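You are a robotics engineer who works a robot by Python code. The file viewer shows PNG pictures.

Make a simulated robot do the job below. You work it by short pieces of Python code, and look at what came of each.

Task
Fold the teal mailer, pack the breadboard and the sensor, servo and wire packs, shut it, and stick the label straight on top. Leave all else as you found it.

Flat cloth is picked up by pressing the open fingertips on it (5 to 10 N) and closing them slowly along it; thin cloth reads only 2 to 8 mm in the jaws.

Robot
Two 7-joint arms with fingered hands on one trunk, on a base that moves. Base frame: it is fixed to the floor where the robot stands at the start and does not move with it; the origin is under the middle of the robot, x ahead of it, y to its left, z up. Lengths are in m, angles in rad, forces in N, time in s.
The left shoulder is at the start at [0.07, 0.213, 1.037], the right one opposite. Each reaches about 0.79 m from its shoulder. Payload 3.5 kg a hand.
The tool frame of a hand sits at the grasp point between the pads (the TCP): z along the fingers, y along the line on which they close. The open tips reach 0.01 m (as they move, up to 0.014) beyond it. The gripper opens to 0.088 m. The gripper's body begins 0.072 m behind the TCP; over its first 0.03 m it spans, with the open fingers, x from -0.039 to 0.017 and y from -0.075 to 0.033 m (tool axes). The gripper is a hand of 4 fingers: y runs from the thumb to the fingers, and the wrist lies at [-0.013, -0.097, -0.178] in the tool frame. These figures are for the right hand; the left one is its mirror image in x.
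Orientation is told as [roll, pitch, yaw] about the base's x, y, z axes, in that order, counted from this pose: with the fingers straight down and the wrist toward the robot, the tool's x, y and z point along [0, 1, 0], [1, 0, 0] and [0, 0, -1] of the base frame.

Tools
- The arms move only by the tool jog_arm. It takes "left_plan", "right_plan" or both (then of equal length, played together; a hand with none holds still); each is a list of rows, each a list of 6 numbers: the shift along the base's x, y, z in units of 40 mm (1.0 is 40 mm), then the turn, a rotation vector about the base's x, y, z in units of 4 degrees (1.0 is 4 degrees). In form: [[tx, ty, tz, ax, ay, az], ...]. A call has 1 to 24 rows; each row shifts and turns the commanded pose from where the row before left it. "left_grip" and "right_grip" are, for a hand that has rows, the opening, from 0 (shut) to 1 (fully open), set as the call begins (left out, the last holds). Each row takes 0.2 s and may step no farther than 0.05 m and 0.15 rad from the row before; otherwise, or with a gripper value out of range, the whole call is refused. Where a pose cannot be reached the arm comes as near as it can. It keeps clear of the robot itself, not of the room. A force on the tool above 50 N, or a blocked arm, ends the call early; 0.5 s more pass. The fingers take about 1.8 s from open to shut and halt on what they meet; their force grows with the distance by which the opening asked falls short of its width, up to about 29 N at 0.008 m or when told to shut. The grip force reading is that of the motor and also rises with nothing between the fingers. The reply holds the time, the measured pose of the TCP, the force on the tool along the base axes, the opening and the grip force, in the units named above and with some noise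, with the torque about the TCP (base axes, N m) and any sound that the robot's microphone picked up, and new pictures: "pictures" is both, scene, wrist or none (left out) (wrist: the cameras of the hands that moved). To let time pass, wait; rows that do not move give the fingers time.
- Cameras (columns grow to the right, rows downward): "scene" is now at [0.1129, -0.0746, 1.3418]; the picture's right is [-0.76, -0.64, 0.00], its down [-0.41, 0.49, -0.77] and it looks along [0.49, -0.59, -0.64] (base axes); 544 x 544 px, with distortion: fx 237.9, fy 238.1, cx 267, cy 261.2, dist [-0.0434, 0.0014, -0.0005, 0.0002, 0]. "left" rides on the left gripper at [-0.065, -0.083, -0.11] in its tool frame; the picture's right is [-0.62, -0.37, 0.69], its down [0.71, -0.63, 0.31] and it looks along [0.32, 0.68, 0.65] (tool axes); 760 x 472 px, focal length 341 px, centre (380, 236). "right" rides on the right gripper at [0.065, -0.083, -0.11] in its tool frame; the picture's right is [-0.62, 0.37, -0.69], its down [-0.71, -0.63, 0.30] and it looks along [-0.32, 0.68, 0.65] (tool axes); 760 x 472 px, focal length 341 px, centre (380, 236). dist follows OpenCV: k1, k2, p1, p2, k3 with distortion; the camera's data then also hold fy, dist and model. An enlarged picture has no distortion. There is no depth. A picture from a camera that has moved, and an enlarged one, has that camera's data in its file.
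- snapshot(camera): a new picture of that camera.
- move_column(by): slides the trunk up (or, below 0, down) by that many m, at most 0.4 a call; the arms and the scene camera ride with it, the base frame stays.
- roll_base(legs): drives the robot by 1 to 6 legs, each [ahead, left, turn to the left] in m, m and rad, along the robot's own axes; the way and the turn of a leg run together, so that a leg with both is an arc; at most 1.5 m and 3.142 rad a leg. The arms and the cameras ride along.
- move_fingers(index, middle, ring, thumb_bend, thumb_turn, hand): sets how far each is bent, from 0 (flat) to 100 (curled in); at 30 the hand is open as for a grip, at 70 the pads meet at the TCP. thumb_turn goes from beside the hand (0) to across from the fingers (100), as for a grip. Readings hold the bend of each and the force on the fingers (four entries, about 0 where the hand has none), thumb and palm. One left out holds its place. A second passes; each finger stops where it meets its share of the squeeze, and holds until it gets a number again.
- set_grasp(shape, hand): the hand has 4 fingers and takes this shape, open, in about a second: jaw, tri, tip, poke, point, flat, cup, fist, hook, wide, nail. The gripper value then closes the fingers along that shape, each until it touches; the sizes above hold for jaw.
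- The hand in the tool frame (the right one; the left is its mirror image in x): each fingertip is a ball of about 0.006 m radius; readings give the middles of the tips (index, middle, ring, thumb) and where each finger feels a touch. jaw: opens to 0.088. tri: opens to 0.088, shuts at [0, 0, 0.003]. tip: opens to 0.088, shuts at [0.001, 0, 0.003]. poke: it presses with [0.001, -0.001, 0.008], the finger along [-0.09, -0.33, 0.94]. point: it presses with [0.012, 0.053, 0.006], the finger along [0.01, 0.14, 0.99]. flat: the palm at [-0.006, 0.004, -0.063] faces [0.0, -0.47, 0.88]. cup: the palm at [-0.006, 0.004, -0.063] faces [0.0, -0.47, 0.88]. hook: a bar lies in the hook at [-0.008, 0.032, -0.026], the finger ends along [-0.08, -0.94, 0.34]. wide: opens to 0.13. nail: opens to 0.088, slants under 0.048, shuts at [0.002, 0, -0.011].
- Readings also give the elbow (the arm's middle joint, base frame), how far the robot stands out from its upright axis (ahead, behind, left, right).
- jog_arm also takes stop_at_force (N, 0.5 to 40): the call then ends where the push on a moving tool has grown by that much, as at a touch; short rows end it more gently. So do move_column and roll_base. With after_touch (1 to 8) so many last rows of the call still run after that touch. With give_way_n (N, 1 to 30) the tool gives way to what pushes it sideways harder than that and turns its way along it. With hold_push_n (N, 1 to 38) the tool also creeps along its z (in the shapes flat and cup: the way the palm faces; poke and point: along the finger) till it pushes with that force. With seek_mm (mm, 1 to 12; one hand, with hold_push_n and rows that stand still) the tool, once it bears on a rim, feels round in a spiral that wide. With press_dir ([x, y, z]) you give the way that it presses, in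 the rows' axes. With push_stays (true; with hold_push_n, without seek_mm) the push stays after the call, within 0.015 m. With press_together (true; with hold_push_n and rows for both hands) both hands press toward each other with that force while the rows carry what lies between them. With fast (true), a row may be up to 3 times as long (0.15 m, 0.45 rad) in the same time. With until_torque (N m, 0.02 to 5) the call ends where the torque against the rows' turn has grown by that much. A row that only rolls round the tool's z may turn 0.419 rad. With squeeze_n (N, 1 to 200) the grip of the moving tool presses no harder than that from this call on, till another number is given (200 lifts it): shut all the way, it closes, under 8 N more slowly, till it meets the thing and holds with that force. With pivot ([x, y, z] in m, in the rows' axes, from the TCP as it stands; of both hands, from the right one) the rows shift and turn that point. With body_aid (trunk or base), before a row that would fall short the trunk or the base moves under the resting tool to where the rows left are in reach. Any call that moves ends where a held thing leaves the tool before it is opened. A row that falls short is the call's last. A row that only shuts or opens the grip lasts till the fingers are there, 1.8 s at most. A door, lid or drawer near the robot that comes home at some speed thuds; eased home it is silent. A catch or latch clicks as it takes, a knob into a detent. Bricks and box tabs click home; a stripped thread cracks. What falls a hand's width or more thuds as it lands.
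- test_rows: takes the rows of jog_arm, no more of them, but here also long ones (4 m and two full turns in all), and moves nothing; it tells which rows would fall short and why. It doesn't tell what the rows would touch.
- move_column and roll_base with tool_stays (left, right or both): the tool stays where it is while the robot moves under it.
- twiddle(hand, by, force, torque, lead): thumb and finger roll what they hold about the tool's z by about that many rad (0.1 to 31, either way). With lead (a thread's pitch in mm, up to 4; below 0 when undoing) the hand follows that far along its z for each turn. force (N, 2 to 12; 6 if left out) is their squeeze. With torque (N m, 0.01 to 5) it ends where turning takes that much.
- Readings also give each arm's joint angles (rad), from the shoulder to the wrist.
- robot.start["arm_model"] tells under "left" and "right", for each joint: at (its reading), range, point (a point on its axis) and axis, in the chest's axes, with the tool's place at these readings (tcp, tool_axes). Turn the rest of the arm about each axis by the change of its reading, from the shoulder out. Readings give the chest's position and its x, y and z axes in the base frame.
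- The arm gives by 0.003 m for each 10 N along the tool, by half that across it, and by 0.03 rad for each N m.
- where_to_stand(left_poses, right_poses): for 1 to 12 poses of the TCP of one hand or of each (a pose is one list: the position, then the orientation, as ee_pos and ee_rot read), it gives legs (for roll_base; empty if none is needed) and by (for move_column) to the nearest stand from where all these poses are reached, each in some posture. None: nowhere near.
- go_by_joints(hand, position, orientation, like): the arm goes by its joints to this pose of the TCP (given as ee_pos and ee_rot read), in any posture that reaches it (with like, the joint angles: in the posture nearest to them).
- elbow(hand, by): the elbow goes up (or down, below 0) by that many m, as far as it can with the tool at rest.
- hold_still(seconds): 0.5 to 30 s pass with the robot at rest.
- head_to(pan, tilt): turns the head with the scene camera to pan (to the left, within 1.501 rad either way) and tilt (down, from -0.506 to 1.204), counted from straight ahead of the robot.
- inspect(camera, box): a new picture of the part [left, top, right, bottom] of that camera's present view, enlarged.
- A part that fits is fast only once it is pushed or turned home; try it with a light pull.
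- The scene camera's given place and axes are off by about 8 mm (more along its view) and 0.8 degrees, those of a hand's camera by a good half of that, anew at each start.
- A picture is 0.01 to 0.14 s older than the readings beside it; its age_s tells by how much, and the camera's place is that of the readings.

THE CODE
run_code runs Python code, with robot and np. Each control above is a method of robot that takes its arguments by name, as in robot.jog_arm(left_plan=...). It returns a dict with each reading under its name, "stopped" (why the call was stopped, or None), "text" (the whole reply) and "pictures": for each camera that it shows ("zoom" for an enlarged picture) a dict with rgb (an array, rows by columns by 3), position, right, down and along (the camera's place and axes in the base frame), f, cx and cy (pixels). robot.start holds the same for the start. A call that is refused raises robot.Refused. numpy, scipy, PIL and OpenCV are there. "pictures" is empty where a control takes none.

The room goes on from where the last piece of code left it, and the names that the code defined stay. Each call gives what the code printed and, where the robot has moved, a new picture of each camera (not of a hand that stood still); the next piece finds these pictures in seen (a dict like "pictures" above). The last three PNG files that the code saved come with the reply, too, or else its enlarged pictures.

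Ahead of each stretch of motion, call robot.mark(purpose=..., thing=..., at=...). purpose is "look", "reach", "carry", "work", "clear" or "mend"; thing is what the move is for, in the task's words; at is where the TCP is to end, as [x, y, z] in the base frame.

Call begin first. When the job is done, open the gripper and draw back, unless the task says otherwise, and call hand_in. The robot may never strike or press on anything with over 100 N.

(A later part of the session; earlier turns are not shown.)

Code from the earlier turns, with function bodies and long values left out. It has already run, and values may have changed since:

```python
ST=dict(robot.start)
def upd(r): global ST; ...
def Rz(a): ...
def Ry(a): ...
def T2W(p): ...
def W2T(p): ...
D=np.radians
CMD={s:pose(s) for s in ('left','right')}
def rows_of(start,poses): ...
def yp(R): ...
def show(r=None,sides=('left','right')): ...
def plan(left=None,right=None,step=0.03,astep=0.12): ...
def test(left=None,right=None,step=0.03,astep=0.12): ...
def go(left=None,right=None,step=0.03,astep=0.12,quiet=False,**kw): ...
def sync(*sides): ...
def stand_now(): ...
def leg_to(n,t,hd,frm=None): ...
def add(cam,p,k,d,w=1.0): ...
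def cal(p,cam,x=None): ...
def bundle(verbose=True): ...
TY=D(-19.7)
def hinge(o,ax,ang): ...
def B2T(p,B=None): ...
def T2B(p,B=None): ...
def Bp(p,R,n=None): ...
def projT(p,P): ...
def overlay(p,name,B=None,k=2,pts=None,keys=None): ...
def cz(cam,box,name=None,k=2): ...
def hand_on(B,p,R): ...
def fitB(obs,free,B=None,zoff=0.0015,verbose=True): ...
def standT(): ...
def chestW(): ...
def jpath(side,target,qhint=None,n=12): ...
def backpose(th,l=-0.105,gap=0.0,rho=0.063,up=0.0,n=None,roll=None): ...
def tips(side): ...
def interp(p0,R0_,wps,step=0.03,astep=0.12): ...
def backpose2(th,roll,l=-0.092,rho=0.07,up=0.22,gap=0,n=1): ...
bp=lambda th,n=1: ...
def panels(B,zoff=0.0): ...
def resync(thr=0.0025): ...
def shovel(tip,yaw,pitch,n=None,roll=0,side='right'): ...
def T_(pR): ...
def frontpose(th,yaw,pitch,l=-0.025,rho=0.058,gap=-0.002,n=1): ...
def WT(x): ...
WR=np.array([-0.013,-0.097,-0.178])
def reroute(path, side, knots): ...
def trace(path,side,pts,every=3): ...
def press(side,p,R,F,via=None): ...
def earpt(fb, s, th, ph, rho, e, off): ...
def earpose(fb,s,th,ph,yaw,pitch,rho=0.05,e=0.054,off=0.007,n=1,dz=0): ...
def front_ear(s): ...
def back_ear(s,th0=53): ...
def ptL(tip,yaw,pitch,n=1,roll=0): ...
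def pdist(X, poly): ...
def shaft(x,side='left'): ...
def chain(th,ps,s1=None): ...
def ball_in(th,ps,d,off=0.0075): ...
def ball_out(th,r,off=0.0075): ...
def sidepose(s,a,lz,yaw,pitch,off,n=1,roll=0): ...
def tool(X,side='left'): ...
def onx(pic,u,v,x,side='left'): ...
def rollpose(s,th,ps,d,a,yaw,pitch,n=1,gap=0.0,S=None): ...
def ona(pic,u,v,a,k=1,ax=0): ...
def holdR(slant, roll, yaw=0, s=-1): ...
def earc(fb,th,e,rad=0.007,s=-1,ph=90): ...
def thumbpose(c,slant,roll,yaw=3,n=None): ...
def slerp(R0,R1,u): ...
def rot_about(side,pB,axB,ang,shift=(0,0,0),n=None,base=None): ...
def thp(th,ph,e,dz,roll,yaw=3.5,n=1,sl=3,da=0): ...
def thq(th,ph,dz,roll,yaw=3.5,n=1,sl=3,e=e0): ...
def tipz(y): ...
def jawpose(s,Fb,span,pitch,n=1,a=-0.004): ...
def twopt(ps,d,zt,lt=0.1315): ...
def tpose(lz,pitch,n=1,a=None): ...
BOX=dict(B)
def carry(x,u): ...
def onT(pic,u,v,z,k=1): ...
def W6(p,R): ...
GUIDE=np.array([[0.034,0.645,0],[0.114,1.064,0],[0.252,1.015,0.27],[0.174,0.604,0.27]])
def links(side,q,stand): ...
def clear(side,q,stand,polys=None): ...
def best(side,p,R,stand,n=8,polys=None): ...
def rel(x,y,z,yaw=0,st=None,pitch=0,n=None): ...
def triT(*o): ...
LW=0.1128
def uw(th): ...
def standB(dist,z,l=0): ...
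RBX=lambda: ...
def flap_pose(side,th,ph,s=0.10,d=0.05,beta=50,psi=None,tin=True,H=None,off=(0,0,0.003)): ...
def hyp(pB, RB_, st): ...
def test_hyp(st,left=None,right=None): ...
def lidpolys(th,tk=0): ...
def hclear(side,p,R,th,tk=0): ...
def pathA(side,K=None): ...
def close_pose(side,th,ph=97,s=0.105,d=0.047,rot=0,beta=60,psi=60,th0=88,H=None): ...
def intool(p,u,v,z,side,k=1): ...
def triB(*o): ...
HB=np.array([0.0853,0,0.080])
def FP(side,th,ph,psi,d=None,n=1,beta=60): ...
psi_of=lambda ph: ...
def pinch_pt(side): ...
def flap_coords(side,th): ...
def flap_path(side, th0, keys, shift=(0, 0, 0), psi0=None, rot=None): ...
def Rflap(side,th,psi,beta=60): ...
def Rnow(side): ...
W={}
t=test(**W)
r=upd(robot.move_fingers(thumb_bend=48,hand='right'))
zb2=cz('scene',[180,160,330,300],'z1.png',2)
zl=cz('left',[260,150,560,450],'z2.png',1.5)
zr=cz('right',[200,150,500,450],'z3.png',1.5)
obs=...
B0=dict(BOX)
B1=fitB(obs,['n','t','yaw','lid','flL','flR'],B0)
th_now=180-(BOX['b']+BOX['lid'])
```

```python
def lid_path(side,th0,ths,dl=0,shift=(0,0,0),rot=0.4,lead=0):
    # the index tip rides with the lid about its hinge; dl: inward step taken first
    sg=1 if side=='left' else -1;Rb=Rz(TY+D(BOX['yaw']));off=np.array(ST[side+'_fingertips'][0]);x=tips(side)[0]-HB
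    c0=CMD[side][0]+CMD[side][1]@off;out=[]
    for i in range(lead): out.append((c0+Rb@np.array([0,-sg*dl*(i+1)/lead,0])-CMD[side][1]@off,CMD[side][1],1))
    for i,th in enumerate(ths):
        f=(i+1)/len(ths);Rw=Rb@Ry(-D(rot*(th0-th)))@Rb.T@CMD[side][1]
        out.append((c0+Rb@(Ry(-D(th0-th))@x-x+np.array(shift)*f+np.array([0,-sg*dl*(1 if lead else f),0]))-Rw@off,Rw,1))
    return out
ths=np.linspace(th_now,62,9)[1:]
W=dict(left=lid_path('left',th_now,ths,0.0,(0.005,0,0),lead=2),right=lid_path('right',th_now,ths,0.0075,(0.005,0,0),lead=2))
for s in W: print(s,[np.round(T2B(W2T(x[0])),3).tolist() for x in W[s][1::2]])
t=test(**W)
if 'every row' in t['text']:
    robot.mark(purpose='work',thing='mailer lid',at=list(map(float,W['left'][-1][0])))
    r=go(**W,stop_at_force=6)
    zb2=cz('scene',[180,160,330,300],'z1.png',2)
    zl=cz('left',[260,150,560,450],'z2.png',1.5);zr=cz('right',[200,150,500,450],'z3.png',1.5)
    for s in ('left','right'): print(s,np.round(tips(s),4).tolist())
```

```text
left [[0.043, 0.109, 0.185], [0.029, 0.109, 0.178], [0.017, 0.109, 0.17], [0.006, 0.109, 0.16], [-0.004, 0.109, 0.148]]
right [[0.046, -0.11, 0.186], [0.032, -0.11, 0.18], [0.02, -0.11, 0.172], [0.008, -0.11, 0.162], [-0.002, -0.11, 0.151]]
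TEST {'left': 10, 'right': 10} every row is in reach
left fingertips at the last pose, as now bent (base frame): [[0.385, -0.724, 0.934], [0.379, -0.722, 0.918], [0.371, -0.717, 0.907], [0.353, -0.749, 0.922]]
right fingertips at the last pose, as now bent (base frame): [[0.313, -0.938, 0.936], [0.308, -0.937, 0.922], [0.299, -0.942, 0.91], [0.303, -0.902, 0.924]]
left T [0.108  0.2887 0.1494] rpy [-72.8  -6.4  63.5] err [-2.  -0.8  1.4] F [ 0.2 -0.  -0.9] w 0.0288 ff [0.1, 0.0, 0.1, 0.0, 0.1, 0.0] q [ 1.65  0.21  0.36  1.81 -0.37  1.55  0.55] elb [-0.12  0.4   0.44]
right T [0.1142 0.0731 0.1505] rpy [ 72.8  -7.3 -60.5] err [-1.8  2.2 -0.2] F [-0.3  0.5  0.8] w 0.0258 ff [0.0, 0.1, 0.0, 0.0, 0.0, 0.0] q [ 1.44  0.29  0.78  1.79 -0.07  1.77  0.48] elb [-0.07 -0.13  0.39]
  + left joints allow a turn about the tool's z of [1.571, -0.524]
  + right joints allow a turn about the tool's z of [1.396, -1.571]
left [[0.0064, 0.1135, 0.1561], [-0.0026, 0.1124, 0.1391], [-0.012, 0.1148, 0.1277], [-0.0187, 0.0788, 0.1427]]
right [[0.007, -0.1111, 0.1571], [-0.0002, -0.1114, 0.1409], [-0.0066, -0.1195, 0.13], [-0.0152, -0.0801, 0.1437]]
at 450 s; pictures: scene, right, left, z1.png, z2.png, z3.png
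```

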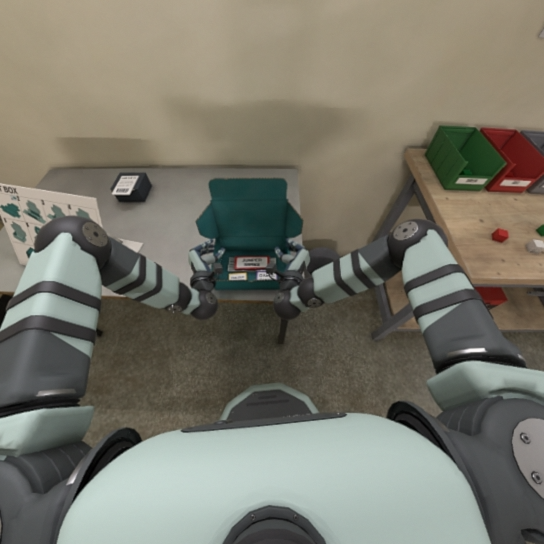

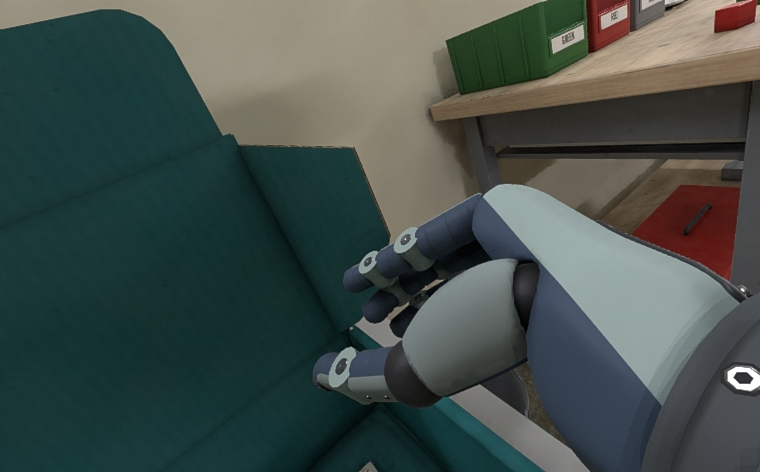

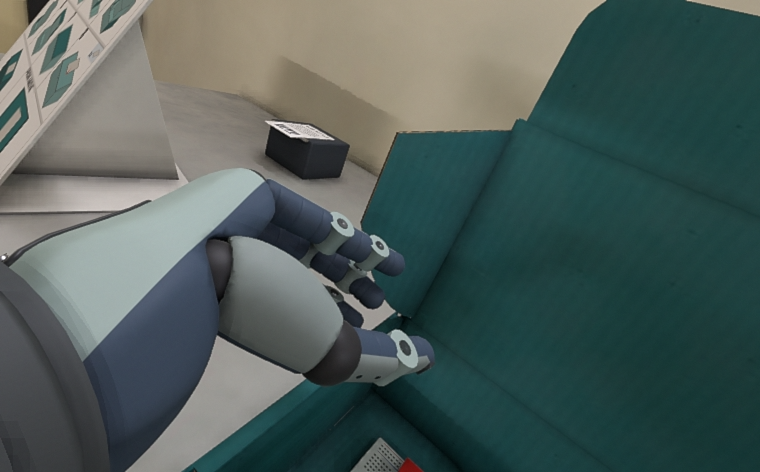

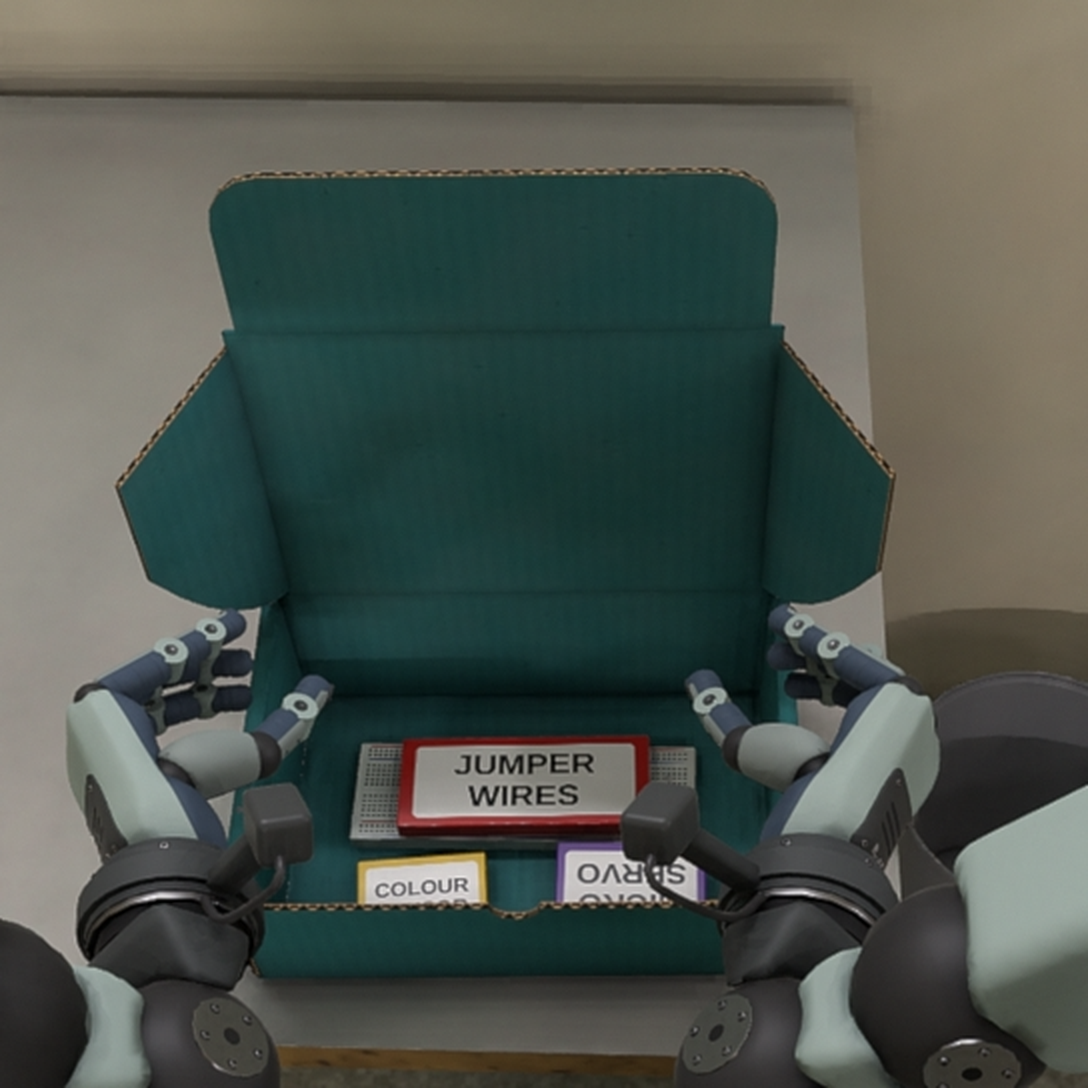

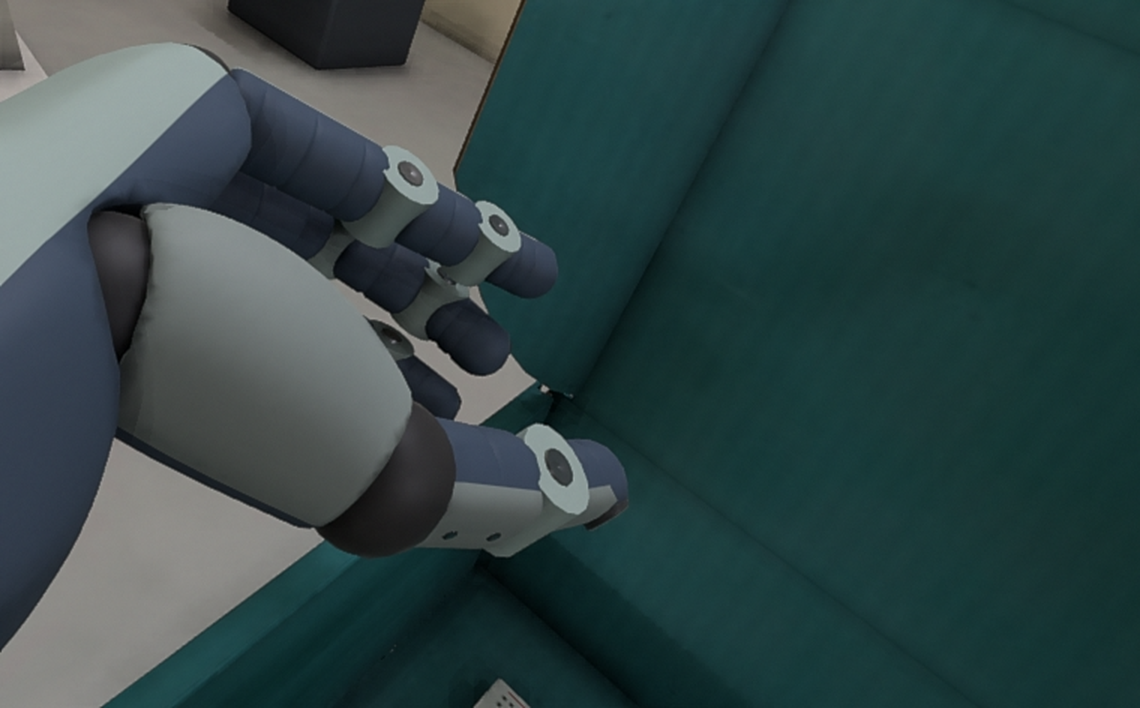

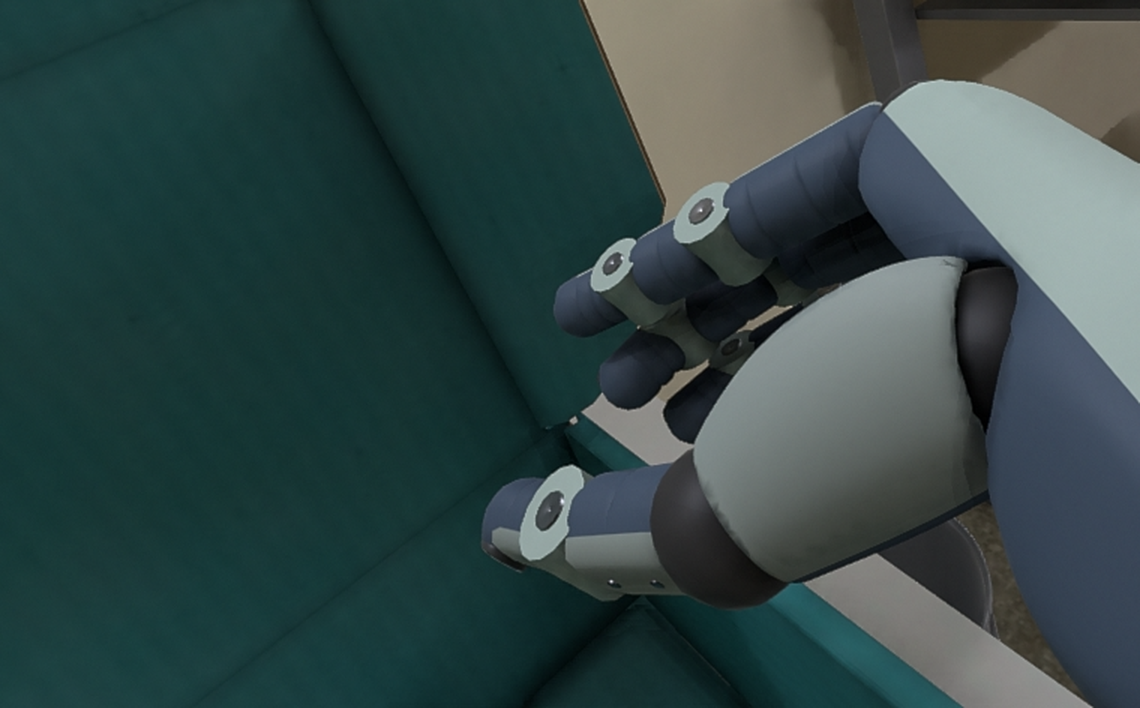

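```python
pl=cal(seen['left'],'left');pr=cal(seen['right'],'right')
obs=[(zb2,2,'base',1,(261,977)),(zb2,2,'lid',2,(222,332)),(zb2,2,'lid',3,(783,326)),(zb2,2,'flL',5,(118,486)),(zb2,2,'flR',5,(893,474)),(zb2,2,'flL',4,(149,578)),(zb2,2,'flR',4,(880,570)),
     (pl,1,'flL',5,(397,132)),(pl,1,'flL',4,(362,222)),(pl,1,'lid',2,(518,120)),(pr,1,'flR',5,(355,148)),(pr,1,'lid',3,(231,135))]
B0=dict(BOX);B0.update(flL=50,flR=50)
B1=fitB(obs,['n','t','yaw','lid','flL','flR'],B0)
BOX.update(B1);th_now=180-(BOX['b']+BOX['lid']);print(th_now)
print(triB((pl,1,397,132),(zb2,2,118,486)),triB((pr,1,355,148),(zb2,2,893,474)),triB((pl,1,518,120),(zb2,2,222,332)),triB((pr,1,231,135),(zb2,2,783,326)))
TH=np.array([0,-0.029,0.003])
def corner_pose(side,th,ph,s=0.115,d=0.043,gap=0,psi=-22,beta=65,thR=None):
    sg=1 if side=='left' else -1;u,w=uw(th);l=np.array([0,sg,0.])
    f=np.cos(D(ph))*l+np.sin(D(ph))*w;m=-np.sin(D(ph))*l+np.cos(D(ph))*w
    R=flap_pose(side,th if thR is None else thR,0,beta=beta,psi=psi)[1]
    return HB+s*u+LW*l+d*f-(0.0075+gap)*m-R@TH,R
for th,ph in ((93,50),(93,75),(90,95),(60,95),(35,95)):
    p,R=corner_pose('left',th,ph);print(th,ph,np.round(p,3),'wrist',np.round(p+R@(WR*[-1,1,1]),3),'idx',np.round([(p+R@np.array([-0.005,0.028,0.003])-HB)@v for v in (*uw(th),[0,1,0])],4))
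def cpath(side):
    sg=1 if side=='left' else -1;pre=corner_pose(side,93,50,gap=0.025)
    P=[(np.array([-0.01,sg*0.19,0.165]),slerp(Rnow(side),pre[1],0.45)),(np.array([0.05,sg*0.22,0.185]),slerp(Rnow(side),pre[1],0.85)),(pre[0]+[0,sg*0.03,0],pre[1]),pre]
    return P+[corner_pose(side,th,ph) for th,ph in ((93,50),(93,75),(90,95),(75,95),(60,95),(48,95),(35,95))]
t=test(left=[Bp(*x) for x in cpath('left')],right=[Bp(*x) for x in cpath('right')])
```

```text
fit {'n': 0.1157, 't': 0.1795, 'yaw': 1.9326, 'lid': 0.2065, 'flL': 50.3637, 'flR': 48.6861} res [-2.1 -0.1  0.3  0.2 -0.5  0.9 -1.5 -2.5  0.2 -0.5 -0.6 -0.5 -0.7 -0.3 -0.6  4.4 -2.6  3.7 -0.7  3.  -3.  -3.8  1.  -4.3]
94.099585132639
(array([0.0353, 0.1522, 0.2094]), array([0.0002, 0.0002])) (array([ 0.0434, -0.1573,  0.2037]), array([0.0007, 0.0007])) (array([0.0934, 0.1127, 0.2361]), array([0.0002, 0.0002])) (array([ 0.0984, -0.1127,  0.2324]), array([0.0008, 0.0008]))
93 50 [0.091 0.138 0.196] wrist [0.067 0.329 0.261] idx [ 0.1195 -0.0239  0.1229]
93 75 [0.08  0.123 0.197] wrist [0.056 0.314 0.262] idx [ 0.1195 -0.0125  0.1079]
90 95 [0.07  0.108 0.196] wrist [0.042 0.299 0.26 ] idx [ 0.1195 -0.0086  0.0932]
60 95 [0.014 0.108 0.173] wrist [-0.042  0.299  0.214] idx [ 0.1195 -0.0086  0.0932]
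35 95 [-0.019  0.108  0.134] wrist [-0.087  0.299  0.148] idx [ 0.1195 -0.0086  0.0932]
TEST {'left': 28, 'right': 28} left hand would fall short: row 10, 11, 12, 13, 14, 15 (row 10: the arm is stretched; short by 0.016 m and 0.052 rad; another posture of the arm reaches the last pose; with body_aid the robot looks for a place from which the rows are in reach)
right hand would fall short: row 4, 5, 6, 7, 8, 9, 10, 11, 12, 13, 14, 15, 16, 17, 18, 19, 20, 21, 22, 23, 24 (row 4: joint 2 at its end (1 is at the shoulder); short by 0.005 m and 0.035 rad; another posture of the arm reaches the last pose; with body_aid the robot looks for a place from which the rows are in reach)
left fingertips at the last pose, as now bent (base frame): [[0.354, -0.734, 0.922], [0.368, -0.727, 0.912], [0.379, -0.719, 0.906], [0.346, -0.708, 0.887]]
right fingertips at the last pose, as now bent (base frame): [[0.293, -0.918, 0.92], [0.301, -0.929, 0.912], [0.31, -0.942, 0.91], [0.274, -0.932, 0.888]]
at 450 s; pictures: scene
```

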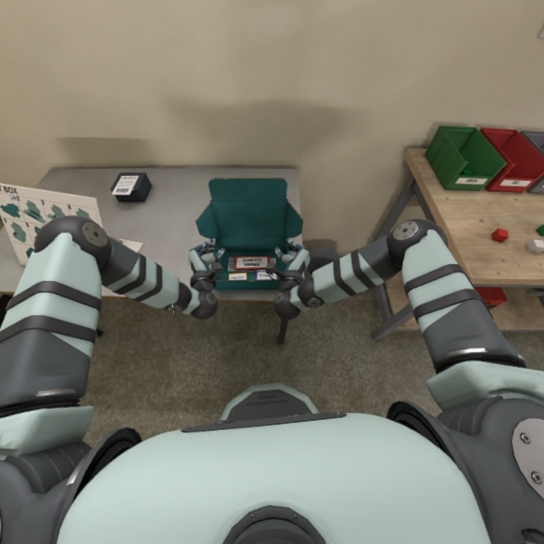

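```python
s0=standT();print(T2B([s0[0],s0[1],0]),s0[2]-BOX['yaw'])
def short(t): return '\n'.join(l[:170] for l in t.split('\n') if 'fingertips' not in l)
def variant(fw,mid,psi=-22,beta=65):
    kw={}
    sh=Rz(D(s0[2]-BOX['yaw']))@np.array([fw,0,0])
    for side in ('left','right'):
        sg=1 if side=='left' else -1;pre=corner_pose(side,93,50,gap=0.025,psi=psi,beta=beta)
        P=[(np.array([a,sg*l,z]),flap_pose(side,90,0,beta=b,psi=ps)[1]) for a,l,z,ps,b in mid]
        Q=[(pre[0]+[0,sg*0.03,0],pre[1]),pre]+[corner_pose(side,th,ph,psi=psi,beta=beta) for th,ph in ((93,50),(93,75),(90,95),(75,95),(60,95),(48,95),(35,95))]
        kw[side+'_plan']=rows_of(CMD[side],[Bp(*x) for x in P]+[Bp(p-sh,R) for p,R in Q])
    return short(robot.test_rows(**kw)['text'])
for fw in (0.06,0.09):
  for mid in ([(0,0.15,0.18,45,60),(0.01,0.19,0.195,20,60),(0.02,0.215,0.195,0,62)],[(0,0.18,0.19,55,60),(0.0,0.22,0.2,25,55),(0.02,0.215,0.195,-5,60)]):
    print(fw,mid,'\n',variant(fw,mid))
```

```text
[-0.5585 -0.0592  0.    ] 4.646690232644106
0.06 [(0, 0.15, 0.18, 45, 60), (0.01, 0.19, 0.195, 20, 60), (0.02, 0.215, 0.195, 0, 62)] 
 left hand would fall short: row 4 (row 4: the arm is stretched; short by 0.005 m and 0.052 rad; another posture of the arm reaches the last pose; with body_aid the robot 
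0.06 [(0, 0.18, 0.19, 55, 60), (0.0, 0.22, 0.2, 25, 55), (0.02, 0.215, 0.195, -5, 60)] 
 left hand would fall short: row 4 (row 4: the arm is stretched; short by 0.005 m and 0.035 rad; another posture of the arm reaches the last pose; with body_aid the robot 
0.09 [(0, 0.15, 0.18, 45, 60), (0.01, 0.19, 0.195, 20, 60), (0.02, 0.215, 0.195, 0, 62)] 
 every row is in reach
0.09 [(0, 0.18, 0.19, 55, 60), (0.0, 0.22, 0.2, 25, 55), (0.02, 0.215, 0.195, -5, 60)] 
 every row is in reach
at 450 s; pictures: scene
```

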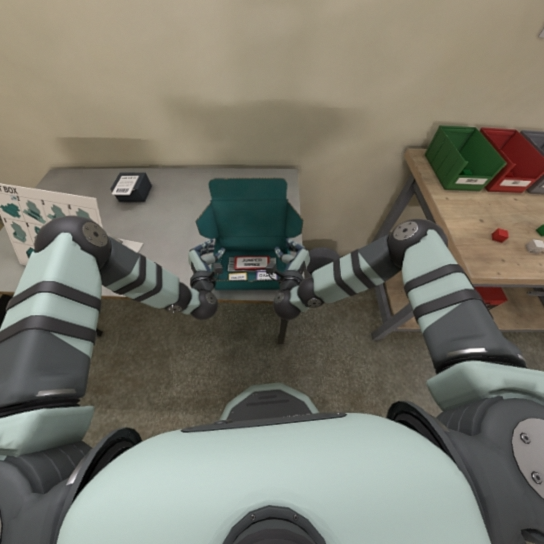

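```python
mid=[(-0.008,0.15,0.175,48,60),(0.0,0.195,0.195,22,60),(0.012,0.215,0.197,-8,62)]
W={s:[Bp(np.array([a,sg*l,z]),flap_pose(s,90,0,beta=b,psi=ps)[1]) for a,l,z,ps,b in mid] for s,sg in (('left',1),('right',-1))}
t=test(**W,astep=0.14)
if 'every row' in t['text']:
    robot.mark(purpose='mend',thing='mailer side flaps',at=list(map(float,Bp(*corner_pose('left',93,50,gap=0.01))[0])))
    r=go(**W,astep=0.14,left_grip=0.5,right_grip=0.5,squeeze_n=200)
    if not r['stopped']:
        r=upd(robot.roll_base(legs=[[0.09,0,0]]));sync();show(r);print(standT())
        W={s:[Bp(*corner_pose(s,94,49,gap=0.03)),Bp(*corner_pose(s,94,49,gap=0.012),2)] for s in ('left','right')}
        for s in W: print(s,np.round(T2B(W2T(CMD[s][0])),3),[np.round(T2B(W2T(x[0])),3) for x in W[s]])
        t=test(**W)
```

```text
TEST {'left': 11, 'right': 11} every row is in reach
left fingertips at the last pose, as now bent (base frame): [[0.425, -0.643, 0.982], [0.424, -0.631, 0.967], [0.425, -0.62, 0.958], [0.39, -0.618, 0.974]]
right fingertips at the last pose, as now bent (base frame): [[0.297, -1.032, 0.981], [0.292, -1.04, 0.968], [0.292, -1.051, 0.958], [0.257, -1.032, 0.974]]
left T [0.12   0.3927 0.196 ] rpy [-62.    0.4  -5.7] err [-0.4 -2.1 -1. ] F [-0.4  0.8 -0.7] w 0.0437 ff [0.0, 0.1, 0.1, 0.0, 0.1, 0.0] q [ 1.49  0.54  0.07  0.61 -1.34 -0.35  0.53] elb [-0.17  0.5   0.4 ]
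right T [ 0.1348 -0.0347  0.1982] rpy [62.2  0.1  9.8] err [-0.1  0.3  1.2] F [0.5 0.1 0.7] w 0.0432 ff [0.0, 0.0, 0.0, 0.0, 0.0, 0.0] q [ 1.83  0.48 -0.19  1.36 -1.23 -0.01  0.16] elb [-0.08 -0.21  0.49]
  + left joints allow a turn about the tool's z of [0.0, -1.92]
  + right joints allow a turn about the tool's z of [2.443, -0.524]
left T [0.2088 0.4027 0.197 ] rpy [-62.    0.4  -5.7] err [0. 0. 0.] F [-0.4 -0.3 -0.4] w 0.0437 ff [0.0, 0.1, 0.0, 0.0, 0.0, 0.1] q [ 1.49  0.54  0.07  0.61 -1.34 -0.35  0.53] elb [-0.08  0.51  0.4 ]
right T [ 0.2248 -0.0242  0.1984] rpy [62.2  0.1  9.8] err [0. 0. 0.] F [ 0.7 -0.4  0.3] w 0.0432 ff [0.0, 0.0, 0.0, 0.0, 0.1, 0.0] q [ 1.83  0.48 -0.19  1.36 -1.23 -0.01  0.16] elb [ 0.01 -0.2   0.49]
(np.float64(-0.35140522582923206), np.float64(0.1121283183484334), np.float64(6.636562271017229), np.float64(0.4450999999999999))
left [0.101 0.22  0.197] [array([0.113, 0.161, 0.195]), array([0.102, 0.147, 0.195])]
right [ 0.102 -0.207  0.198] [array([ 0.113, -0.161,  0.195]), array([ 0.102, -0.147,  0.195])]
TEST {'left': 5, 'right': 5} every row is in reach
left fingertips at the last pose, as now bent (base frame): [[0.504, -0.742, 0.976], [0.507, -0.737, 0.964], [0.512, -0.73, 0.952], [0.462, -0.704, 0.976]]
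right fingertips at the last pose, as now bent (base frame): [[0.421, -0.995, 0.976], [0.421, -1.0, 0.963], [0.421, -1.009, 0.951], [0.364, -1.002, 0.975]]
at 455 s; pictures: scene, right, left
```

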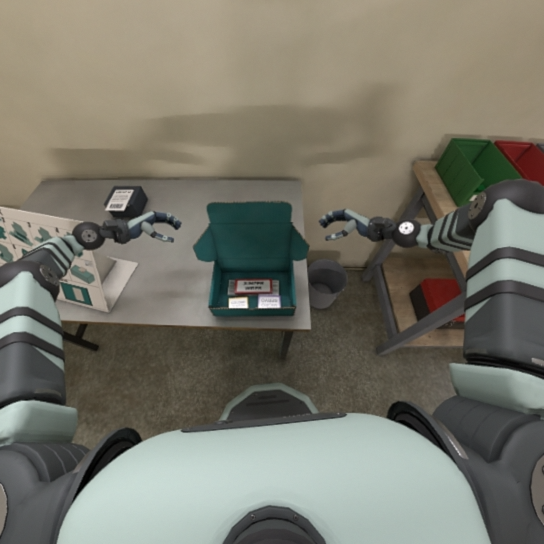

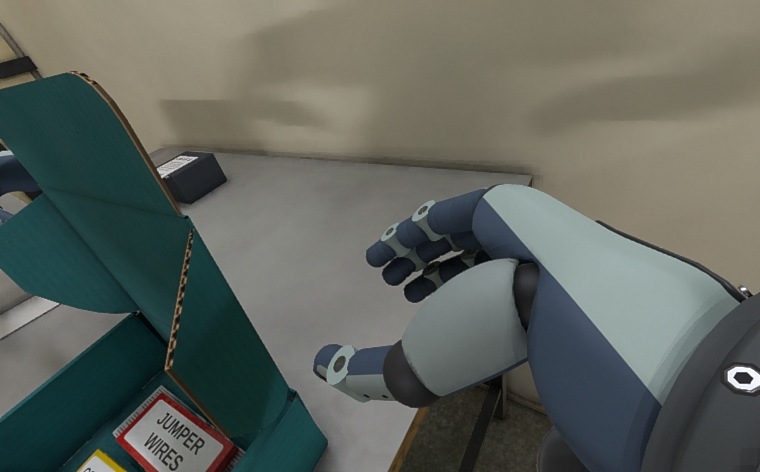

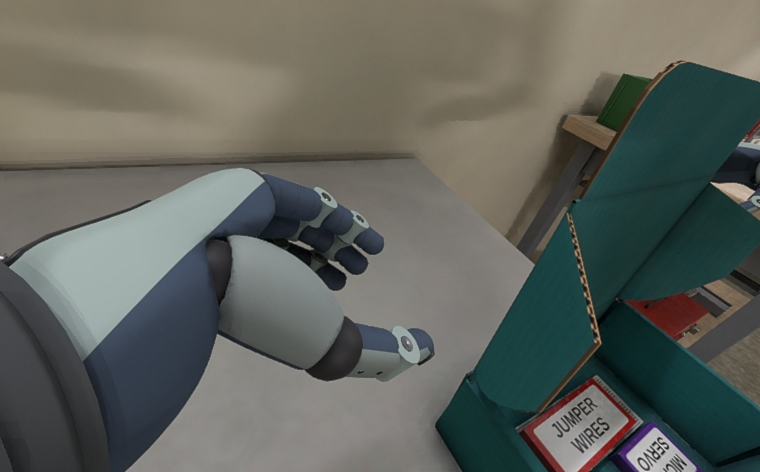

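```python
GUIDE[0]=[0.0365,0.634,0];GUIDE[3]=[0.179,0.6106,0.27]
L=links('left',ST['left_joint angles'],standT());print(np.round(L,3));print(clear('left',ST['left_joint angles'],standT()))
zg=cz('scene',[0,180,200,380],None,2);overlay(zg,'z1.png',B=False,pts=GUIDE)
for x in W['left']+[Bp(*corner_pose('left',90,95))]:
    wp=W2T(x[0]+x[1]@(WR*[-1,1,1]));print(np.round(wp,3),pdist(wp,GUIDE))
```

```text
[[-0.309  0.334  0.445]
 [-0.077  0.512  0.397]
 [ 0.13   0.578  0.272]
 [ 0.158  0.536  0.251]
 [ 0.215  0.461  0.223]
 [ 0.134  0.481  0.309]]
0.008150626715632471
[0.194 0.534 0.26 ] [0.0784]
[0.183 0.52  0.261] [0.0908]
[0.148 0.48  0.26 ] [0.134]
at 455 s; pictures: z1.png
```

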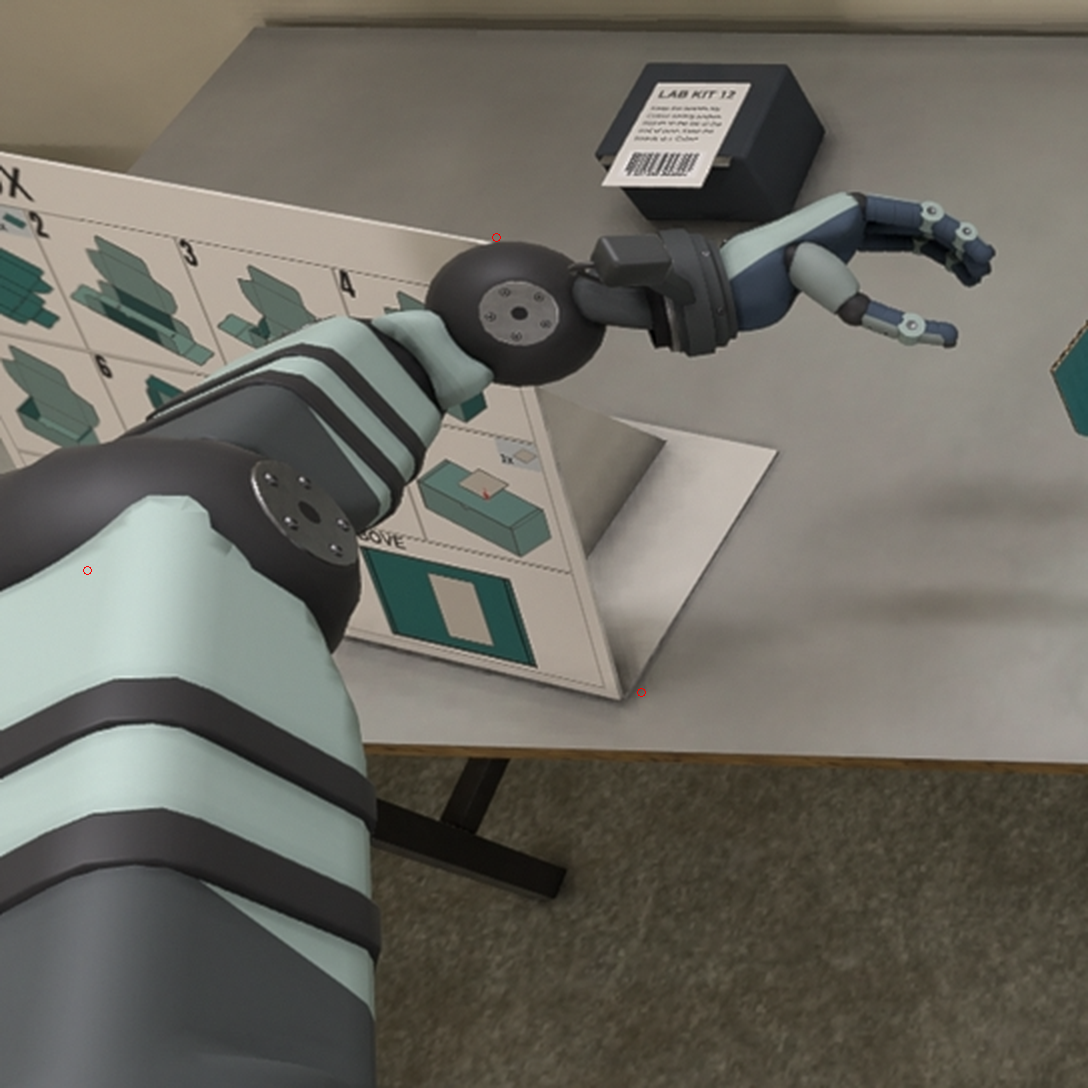

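```python
W={s:[Bp(np.array([0.097,sg*0.175,0.198]),Rnow(s)),Bp(*corner_pose(s,94,49,gap=0.008),3)] for s,sg in (('left',1),('right',-1))}
for x in plan(left=W['left'])['left']:
    wp=W2T(x[0]+x[1]@(WR*[-1,1,1]));print(np.round(wp,3),pdist(wp,GUIDE))
t=test(**W)
if 'every row' in t['text']:
    r=go(**W)
    print(clear('left',ST['left_joint angles'],standT()))
    zg=cz('scene',[0,180,200,380],None,2);overlay(zg,'z1.png',B=False,pts=GUIDE)
    zb2=cz('scene',[170,180,340,330],'z2.png',2)
    for s in ('left','right'): print(s,np.round(tips(s),4).tolist())
```

```text
[0.128 0.552 0.27 ] [0.0752]
[0.127 0.53  0.271] [0.0947]
[0.144 0.527 0.268] [0.0898]
[0.162 0.523 0.265] [0.0893]
[0.18  0.517 0.261] [0.0938]
TEST {'left': 5, 'right': 5} every row is in reach
left fingertips at the last pose, as now bent (base frame): [[0.501, -0.744, 0.977], [0.504, -0.739, 0.964], [0.508, -0.732, 0.952], [0.458, -0.706, 0.976]]
right fingertips at the last pose, as now bent (base frame): [[0.42, -0.991, 0.976], [0.419, -0.997, 0.963], [0.419, -1.005, 0.952], [0.363, -0.998, 0.976]]
left T [0.2106 0.3281 0.1966] rpy [-66.6   3.8 -20.2] err [0.8 1.  1. ] F [-0.2 -1.   0.4] w 0.0437 ff [0.1, 0.0, 0.1, 0.0, 0.0, 0.1] q [ 1.29  0.47  0.82  0.47 -1.05 -1.05  0.36] elb [-0.07  0.48  0.35]
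right T [0.218  0.0384 0.1946] rpy [66.7  3.5 23.5] err [-1.5 -0.1 -1. ] F [ 1.4 -0.4 -0.1] w 0.0432 ff [0.1, 0.0, 0.0, 0.1, 0.0, 0.0] q [ 1.68  0.43  0.02  1.08 -1.24 -0.26  0.33] elb [ 0.02 -0.18  0.44]
  + left joints allow a turn about the tool's z of [0.349, -1.571]
  + right joints allow a turn about the tool's z of [2.094, -0.349]
0.04270585635555202
left [[0.1239, 0.1304, 0.1986], [0.1258, 0.1359, 0.1857], [0.1274, 0.144, 0.1726], [0.0728, 0.1536, 0.1971]]
right [[0.1219, -0.1298, 0.1963], [0.1232, -0.1358, 0.1836], [0.1256, -0.1435, 0.1723], [0.07, -0.1534, 0.1957]]
at 457 s; pictures: scene, right, left, z1.png, z2.png
```

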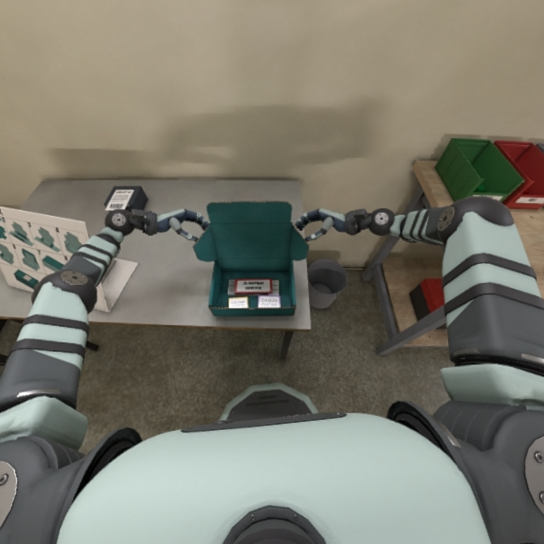

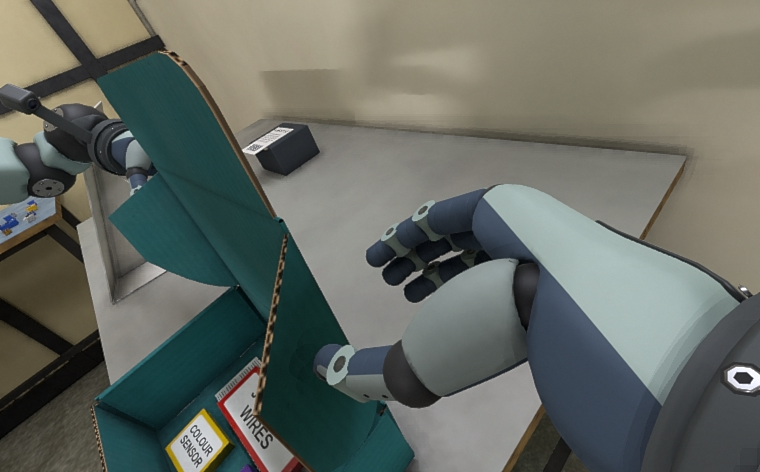

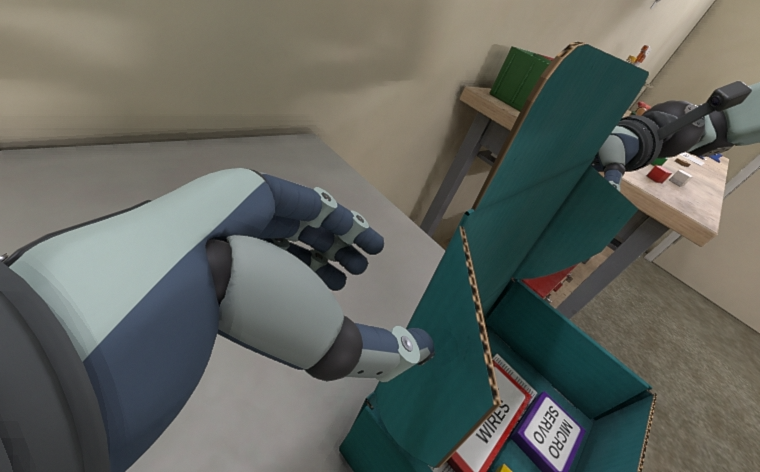

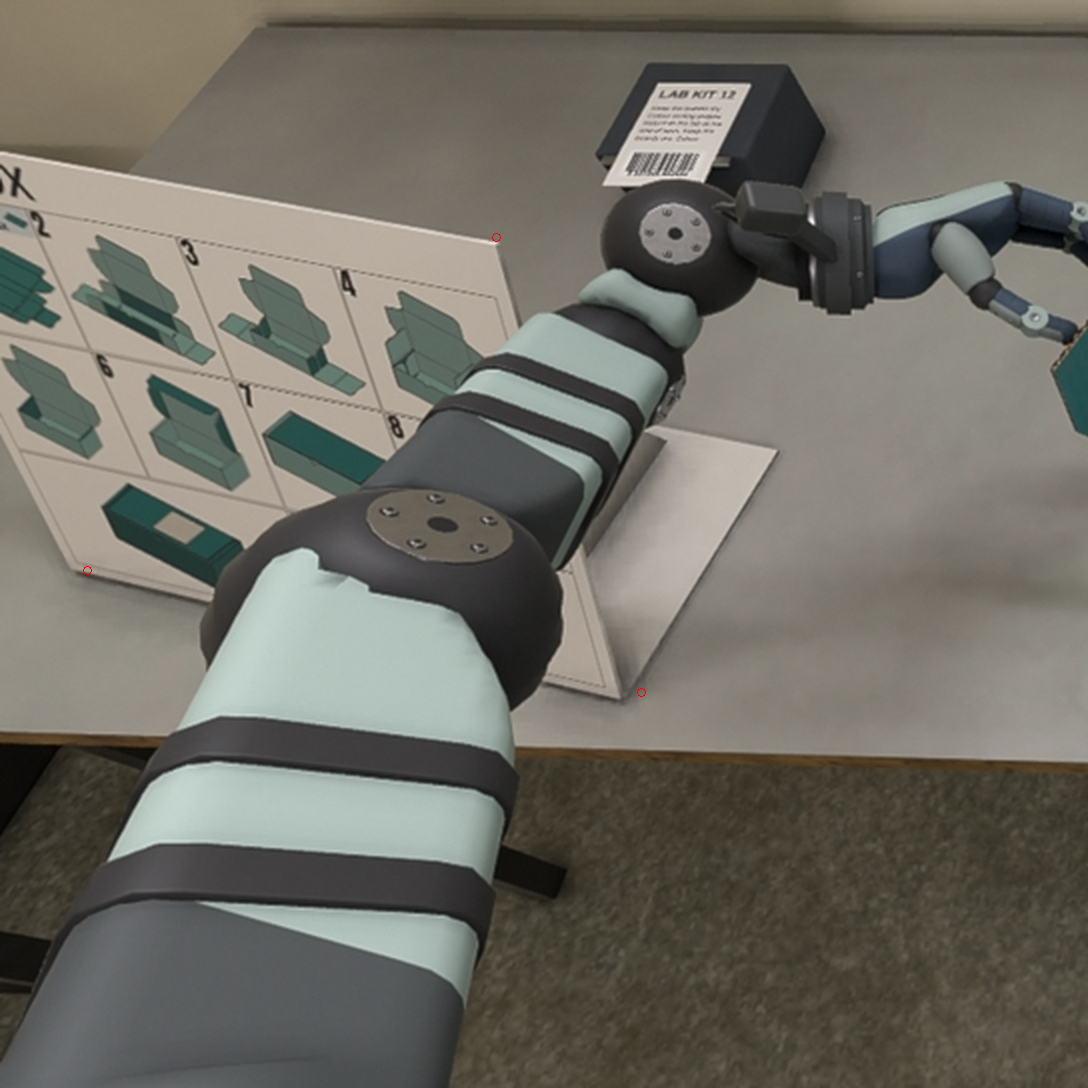

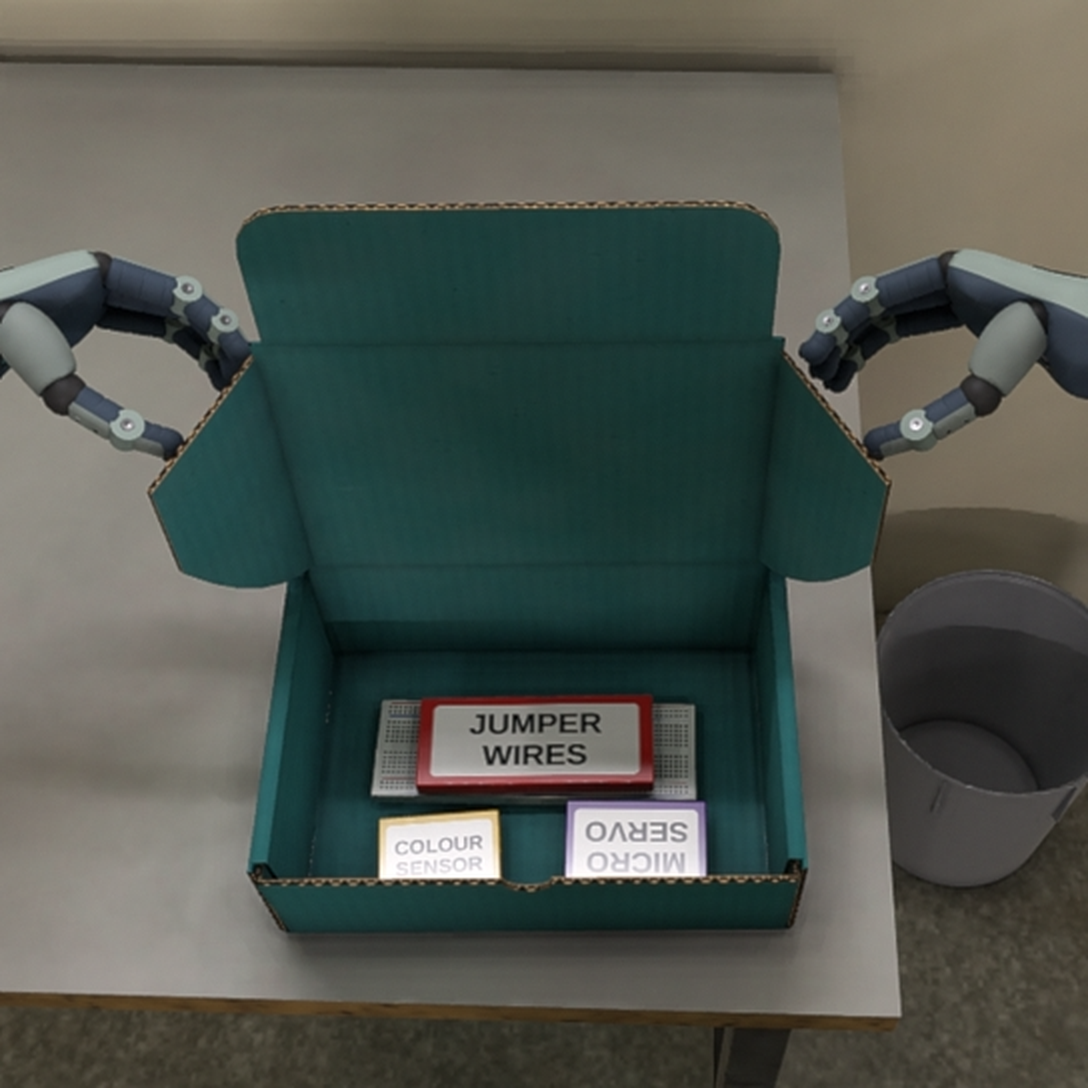

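```python
pl=cal(seen['left'],'left');pr=cal(seen['right'],'right')
obs=[(zb2,2,'base',1,(287,932)),(zb2,2,'base',0,(788,927)),(zb2,2,'f',2,(254,882)),(zb2,2,'f',3,(799,877)),(zb2,2,'lid',2,(251,341)),(zb2,2,'lid',3,(784,337)),(zb2,2,'flL',5,(149,493)),(zb2,2,'flR',5,(888,483)),(zb2,2,'flL',4,(181,572)),(zb2,2,'flR',4,(873,567)),
     (pl,1,'flL',5,(498,405)),(pl,1,'flL',6,(464,227)),(pl,1,'flR',5,(635,209)),(pr,1,'flR',5,(258,415)),(pr,1,'flR',6,(286,235)),(pr,1,'flL',5,(110,216))]
B1=fitB(obs,['n','t','yaw','lid','flL','flR'])
B2=fitB(obs[:10],['n','t','yaw','lid','flL','flR'])
print(triB((pl,1,498,405),(zb2,2,149,493),(pr,1,110,216)),triB((pr,1,258,415),(zb2,2,888,483),(pl,1,635,209)))
print(triB((pl,1,464,227),(zb2,2,253,357)),triB((pr,1,286,235),(zb2,2,784,352)))
for s,uv in (('left',(172,447)),('right',(876,445))): print(s,projT(zb2,B2T(tips(s)[3]))*2,uv)
```

```text
fit {'n': 0.1144, 't': 0.1777, 'yaw': 1.6617, 'lid': 0.2367, 'flL': 53.1152, 'flR': 49.2849} res [-0.5  0.2  1.2  2.5  2.3 -1.3 -0.2  0.9  1.9  1.9  1.9  2.8  3.9 -1.   2.3  0.3  3.7 -0.3  1.5 -1.2 -2.2  1.7 -1.9  3.   1.5  3.1 -0.6 -2.7 -2.2 -3.6 -1.1
 -0.9]
fit {'n': 0.1147, 't': 0.1787, 'yaw': 2.0598, 'lid': 0.1778, 'flL': 51.507, 'flR': 50.3373} res [-1.1  0.7  0.6  1.4  1.7 -0.8 -0.8 -0.3 -0.1  2.3 -0.2  1.8  0.7 -1.4 -0.4 -0.4  0.7 -0.7 -1.1 -1.9]
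(array([0.038 , 0.1517, 0.2064]), array([0.0019, 0.0019, 0.0015])) (array([ 0.0407, -0.1576,  0.2066]), array([0.0019, 0.0017, 0.0023]))
(array([0.0926, 0.1118, 0.2304]), array([0.0012, 0.0012])) (array([ 0.0936, -0.1143,  0.2267]), array([0.0009, 0.0009]))
left [[168.3633 440.2605]] (172, 447)
right [[871.7502 442.2768]] (876, 445)
at 457 s; pictures: none, as the robot has not moved
```

```python
BOX.update(B1);BOX['t']=0.178;BOX['yaw']=1.8
K=[(94,50),(93,58),(92,66),(91,74),(90,81),(88,88),(86,92),(84,95)]
W={s:[Bp(*corner_pose(s,th,ph),1) for th,ph in K] for s in ('left','right')}
t=test(**W)
if 'every row' in t['text']:
    robot.mark(purpose='work',thing='mailer side flaps',at=list(map(float,W['left'][-1][0])))
    r=go(**W,stop_at_force=7)
    zb2=cz('scene',[170,180,340,330],'z2.png',2)
    for s in ('left','right'): print(s,np.round(tips(s),4).tolist())
```

```text
TEST {'left': 8, 'right': 8} every row is in reach
left fingertips at the last pose, as now bent (base frame): [[0.448, -0.767, 0.979], [0.453, -0.763, 0.967], [0.46, -0.756, 0.956], [0.406, -0.729, 0.969]]
right fingertips at the last pose, as now bent (base frame): [[0.389, -0.945, 0.979], [0.391, -0.951, 0.966], [0.392, -0.96, 0.955], [0.333, -0.952, 0.969]]
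left T [0.168  0.288  0.1944] rpy [-62.8  -5.5 -20.5] err [-0.7  0.1  0.4] F [-0.6  1.8  0.6] w 0.0441 ff [0.0, 0.0, 0.1, 0.0, 1.4, 0.0] q [ 1.65  0.43  0.11  1.08 -1.26 -0.37  0.11] elb [-0.06  0.48  0.44]
right T [0.1731 0.0712 0.1943] rpy [62.8 -5.5 23.9] err [-2.4 -0.4  0.3] F [ 0.8 -0.8  0.8] w 0.0444 ff [0.0, 0.1, 0.1, 0.0, 1.6, 0.0] q [ 1.8   0.39 -0.02  1.47 -1.2  -0.07 -0.08] elb [ 0.02 -0.17  0.48]
  + left_touch [None, None, None, [-0.0025, -0.0302, 0.0079]]
  + right_touch [None, None, None, [0.0025, -0.0295, 0.0093]]
  + left joints allow a turn about the tool's z of [0.349, -2.443]
  + right joints allow a turn about the tool's z of [2.967, -0.698]
left [[0.0803, 0.0934, 0.2006], [0.0844, 0.0989, 0.1881], [0.0883, 0.1069, 0.1756], [0.0293, 0.1175, 0.1908]]
right [[0.0789, -0.0937, 0.2001], [0.0824, -0.0997, 0.1878], [0.0868, -0.1075, 0.1771], [0.028, -0.1178, 0.1908]]
at 460 s; pictures: scene, right, left, z2.png
```

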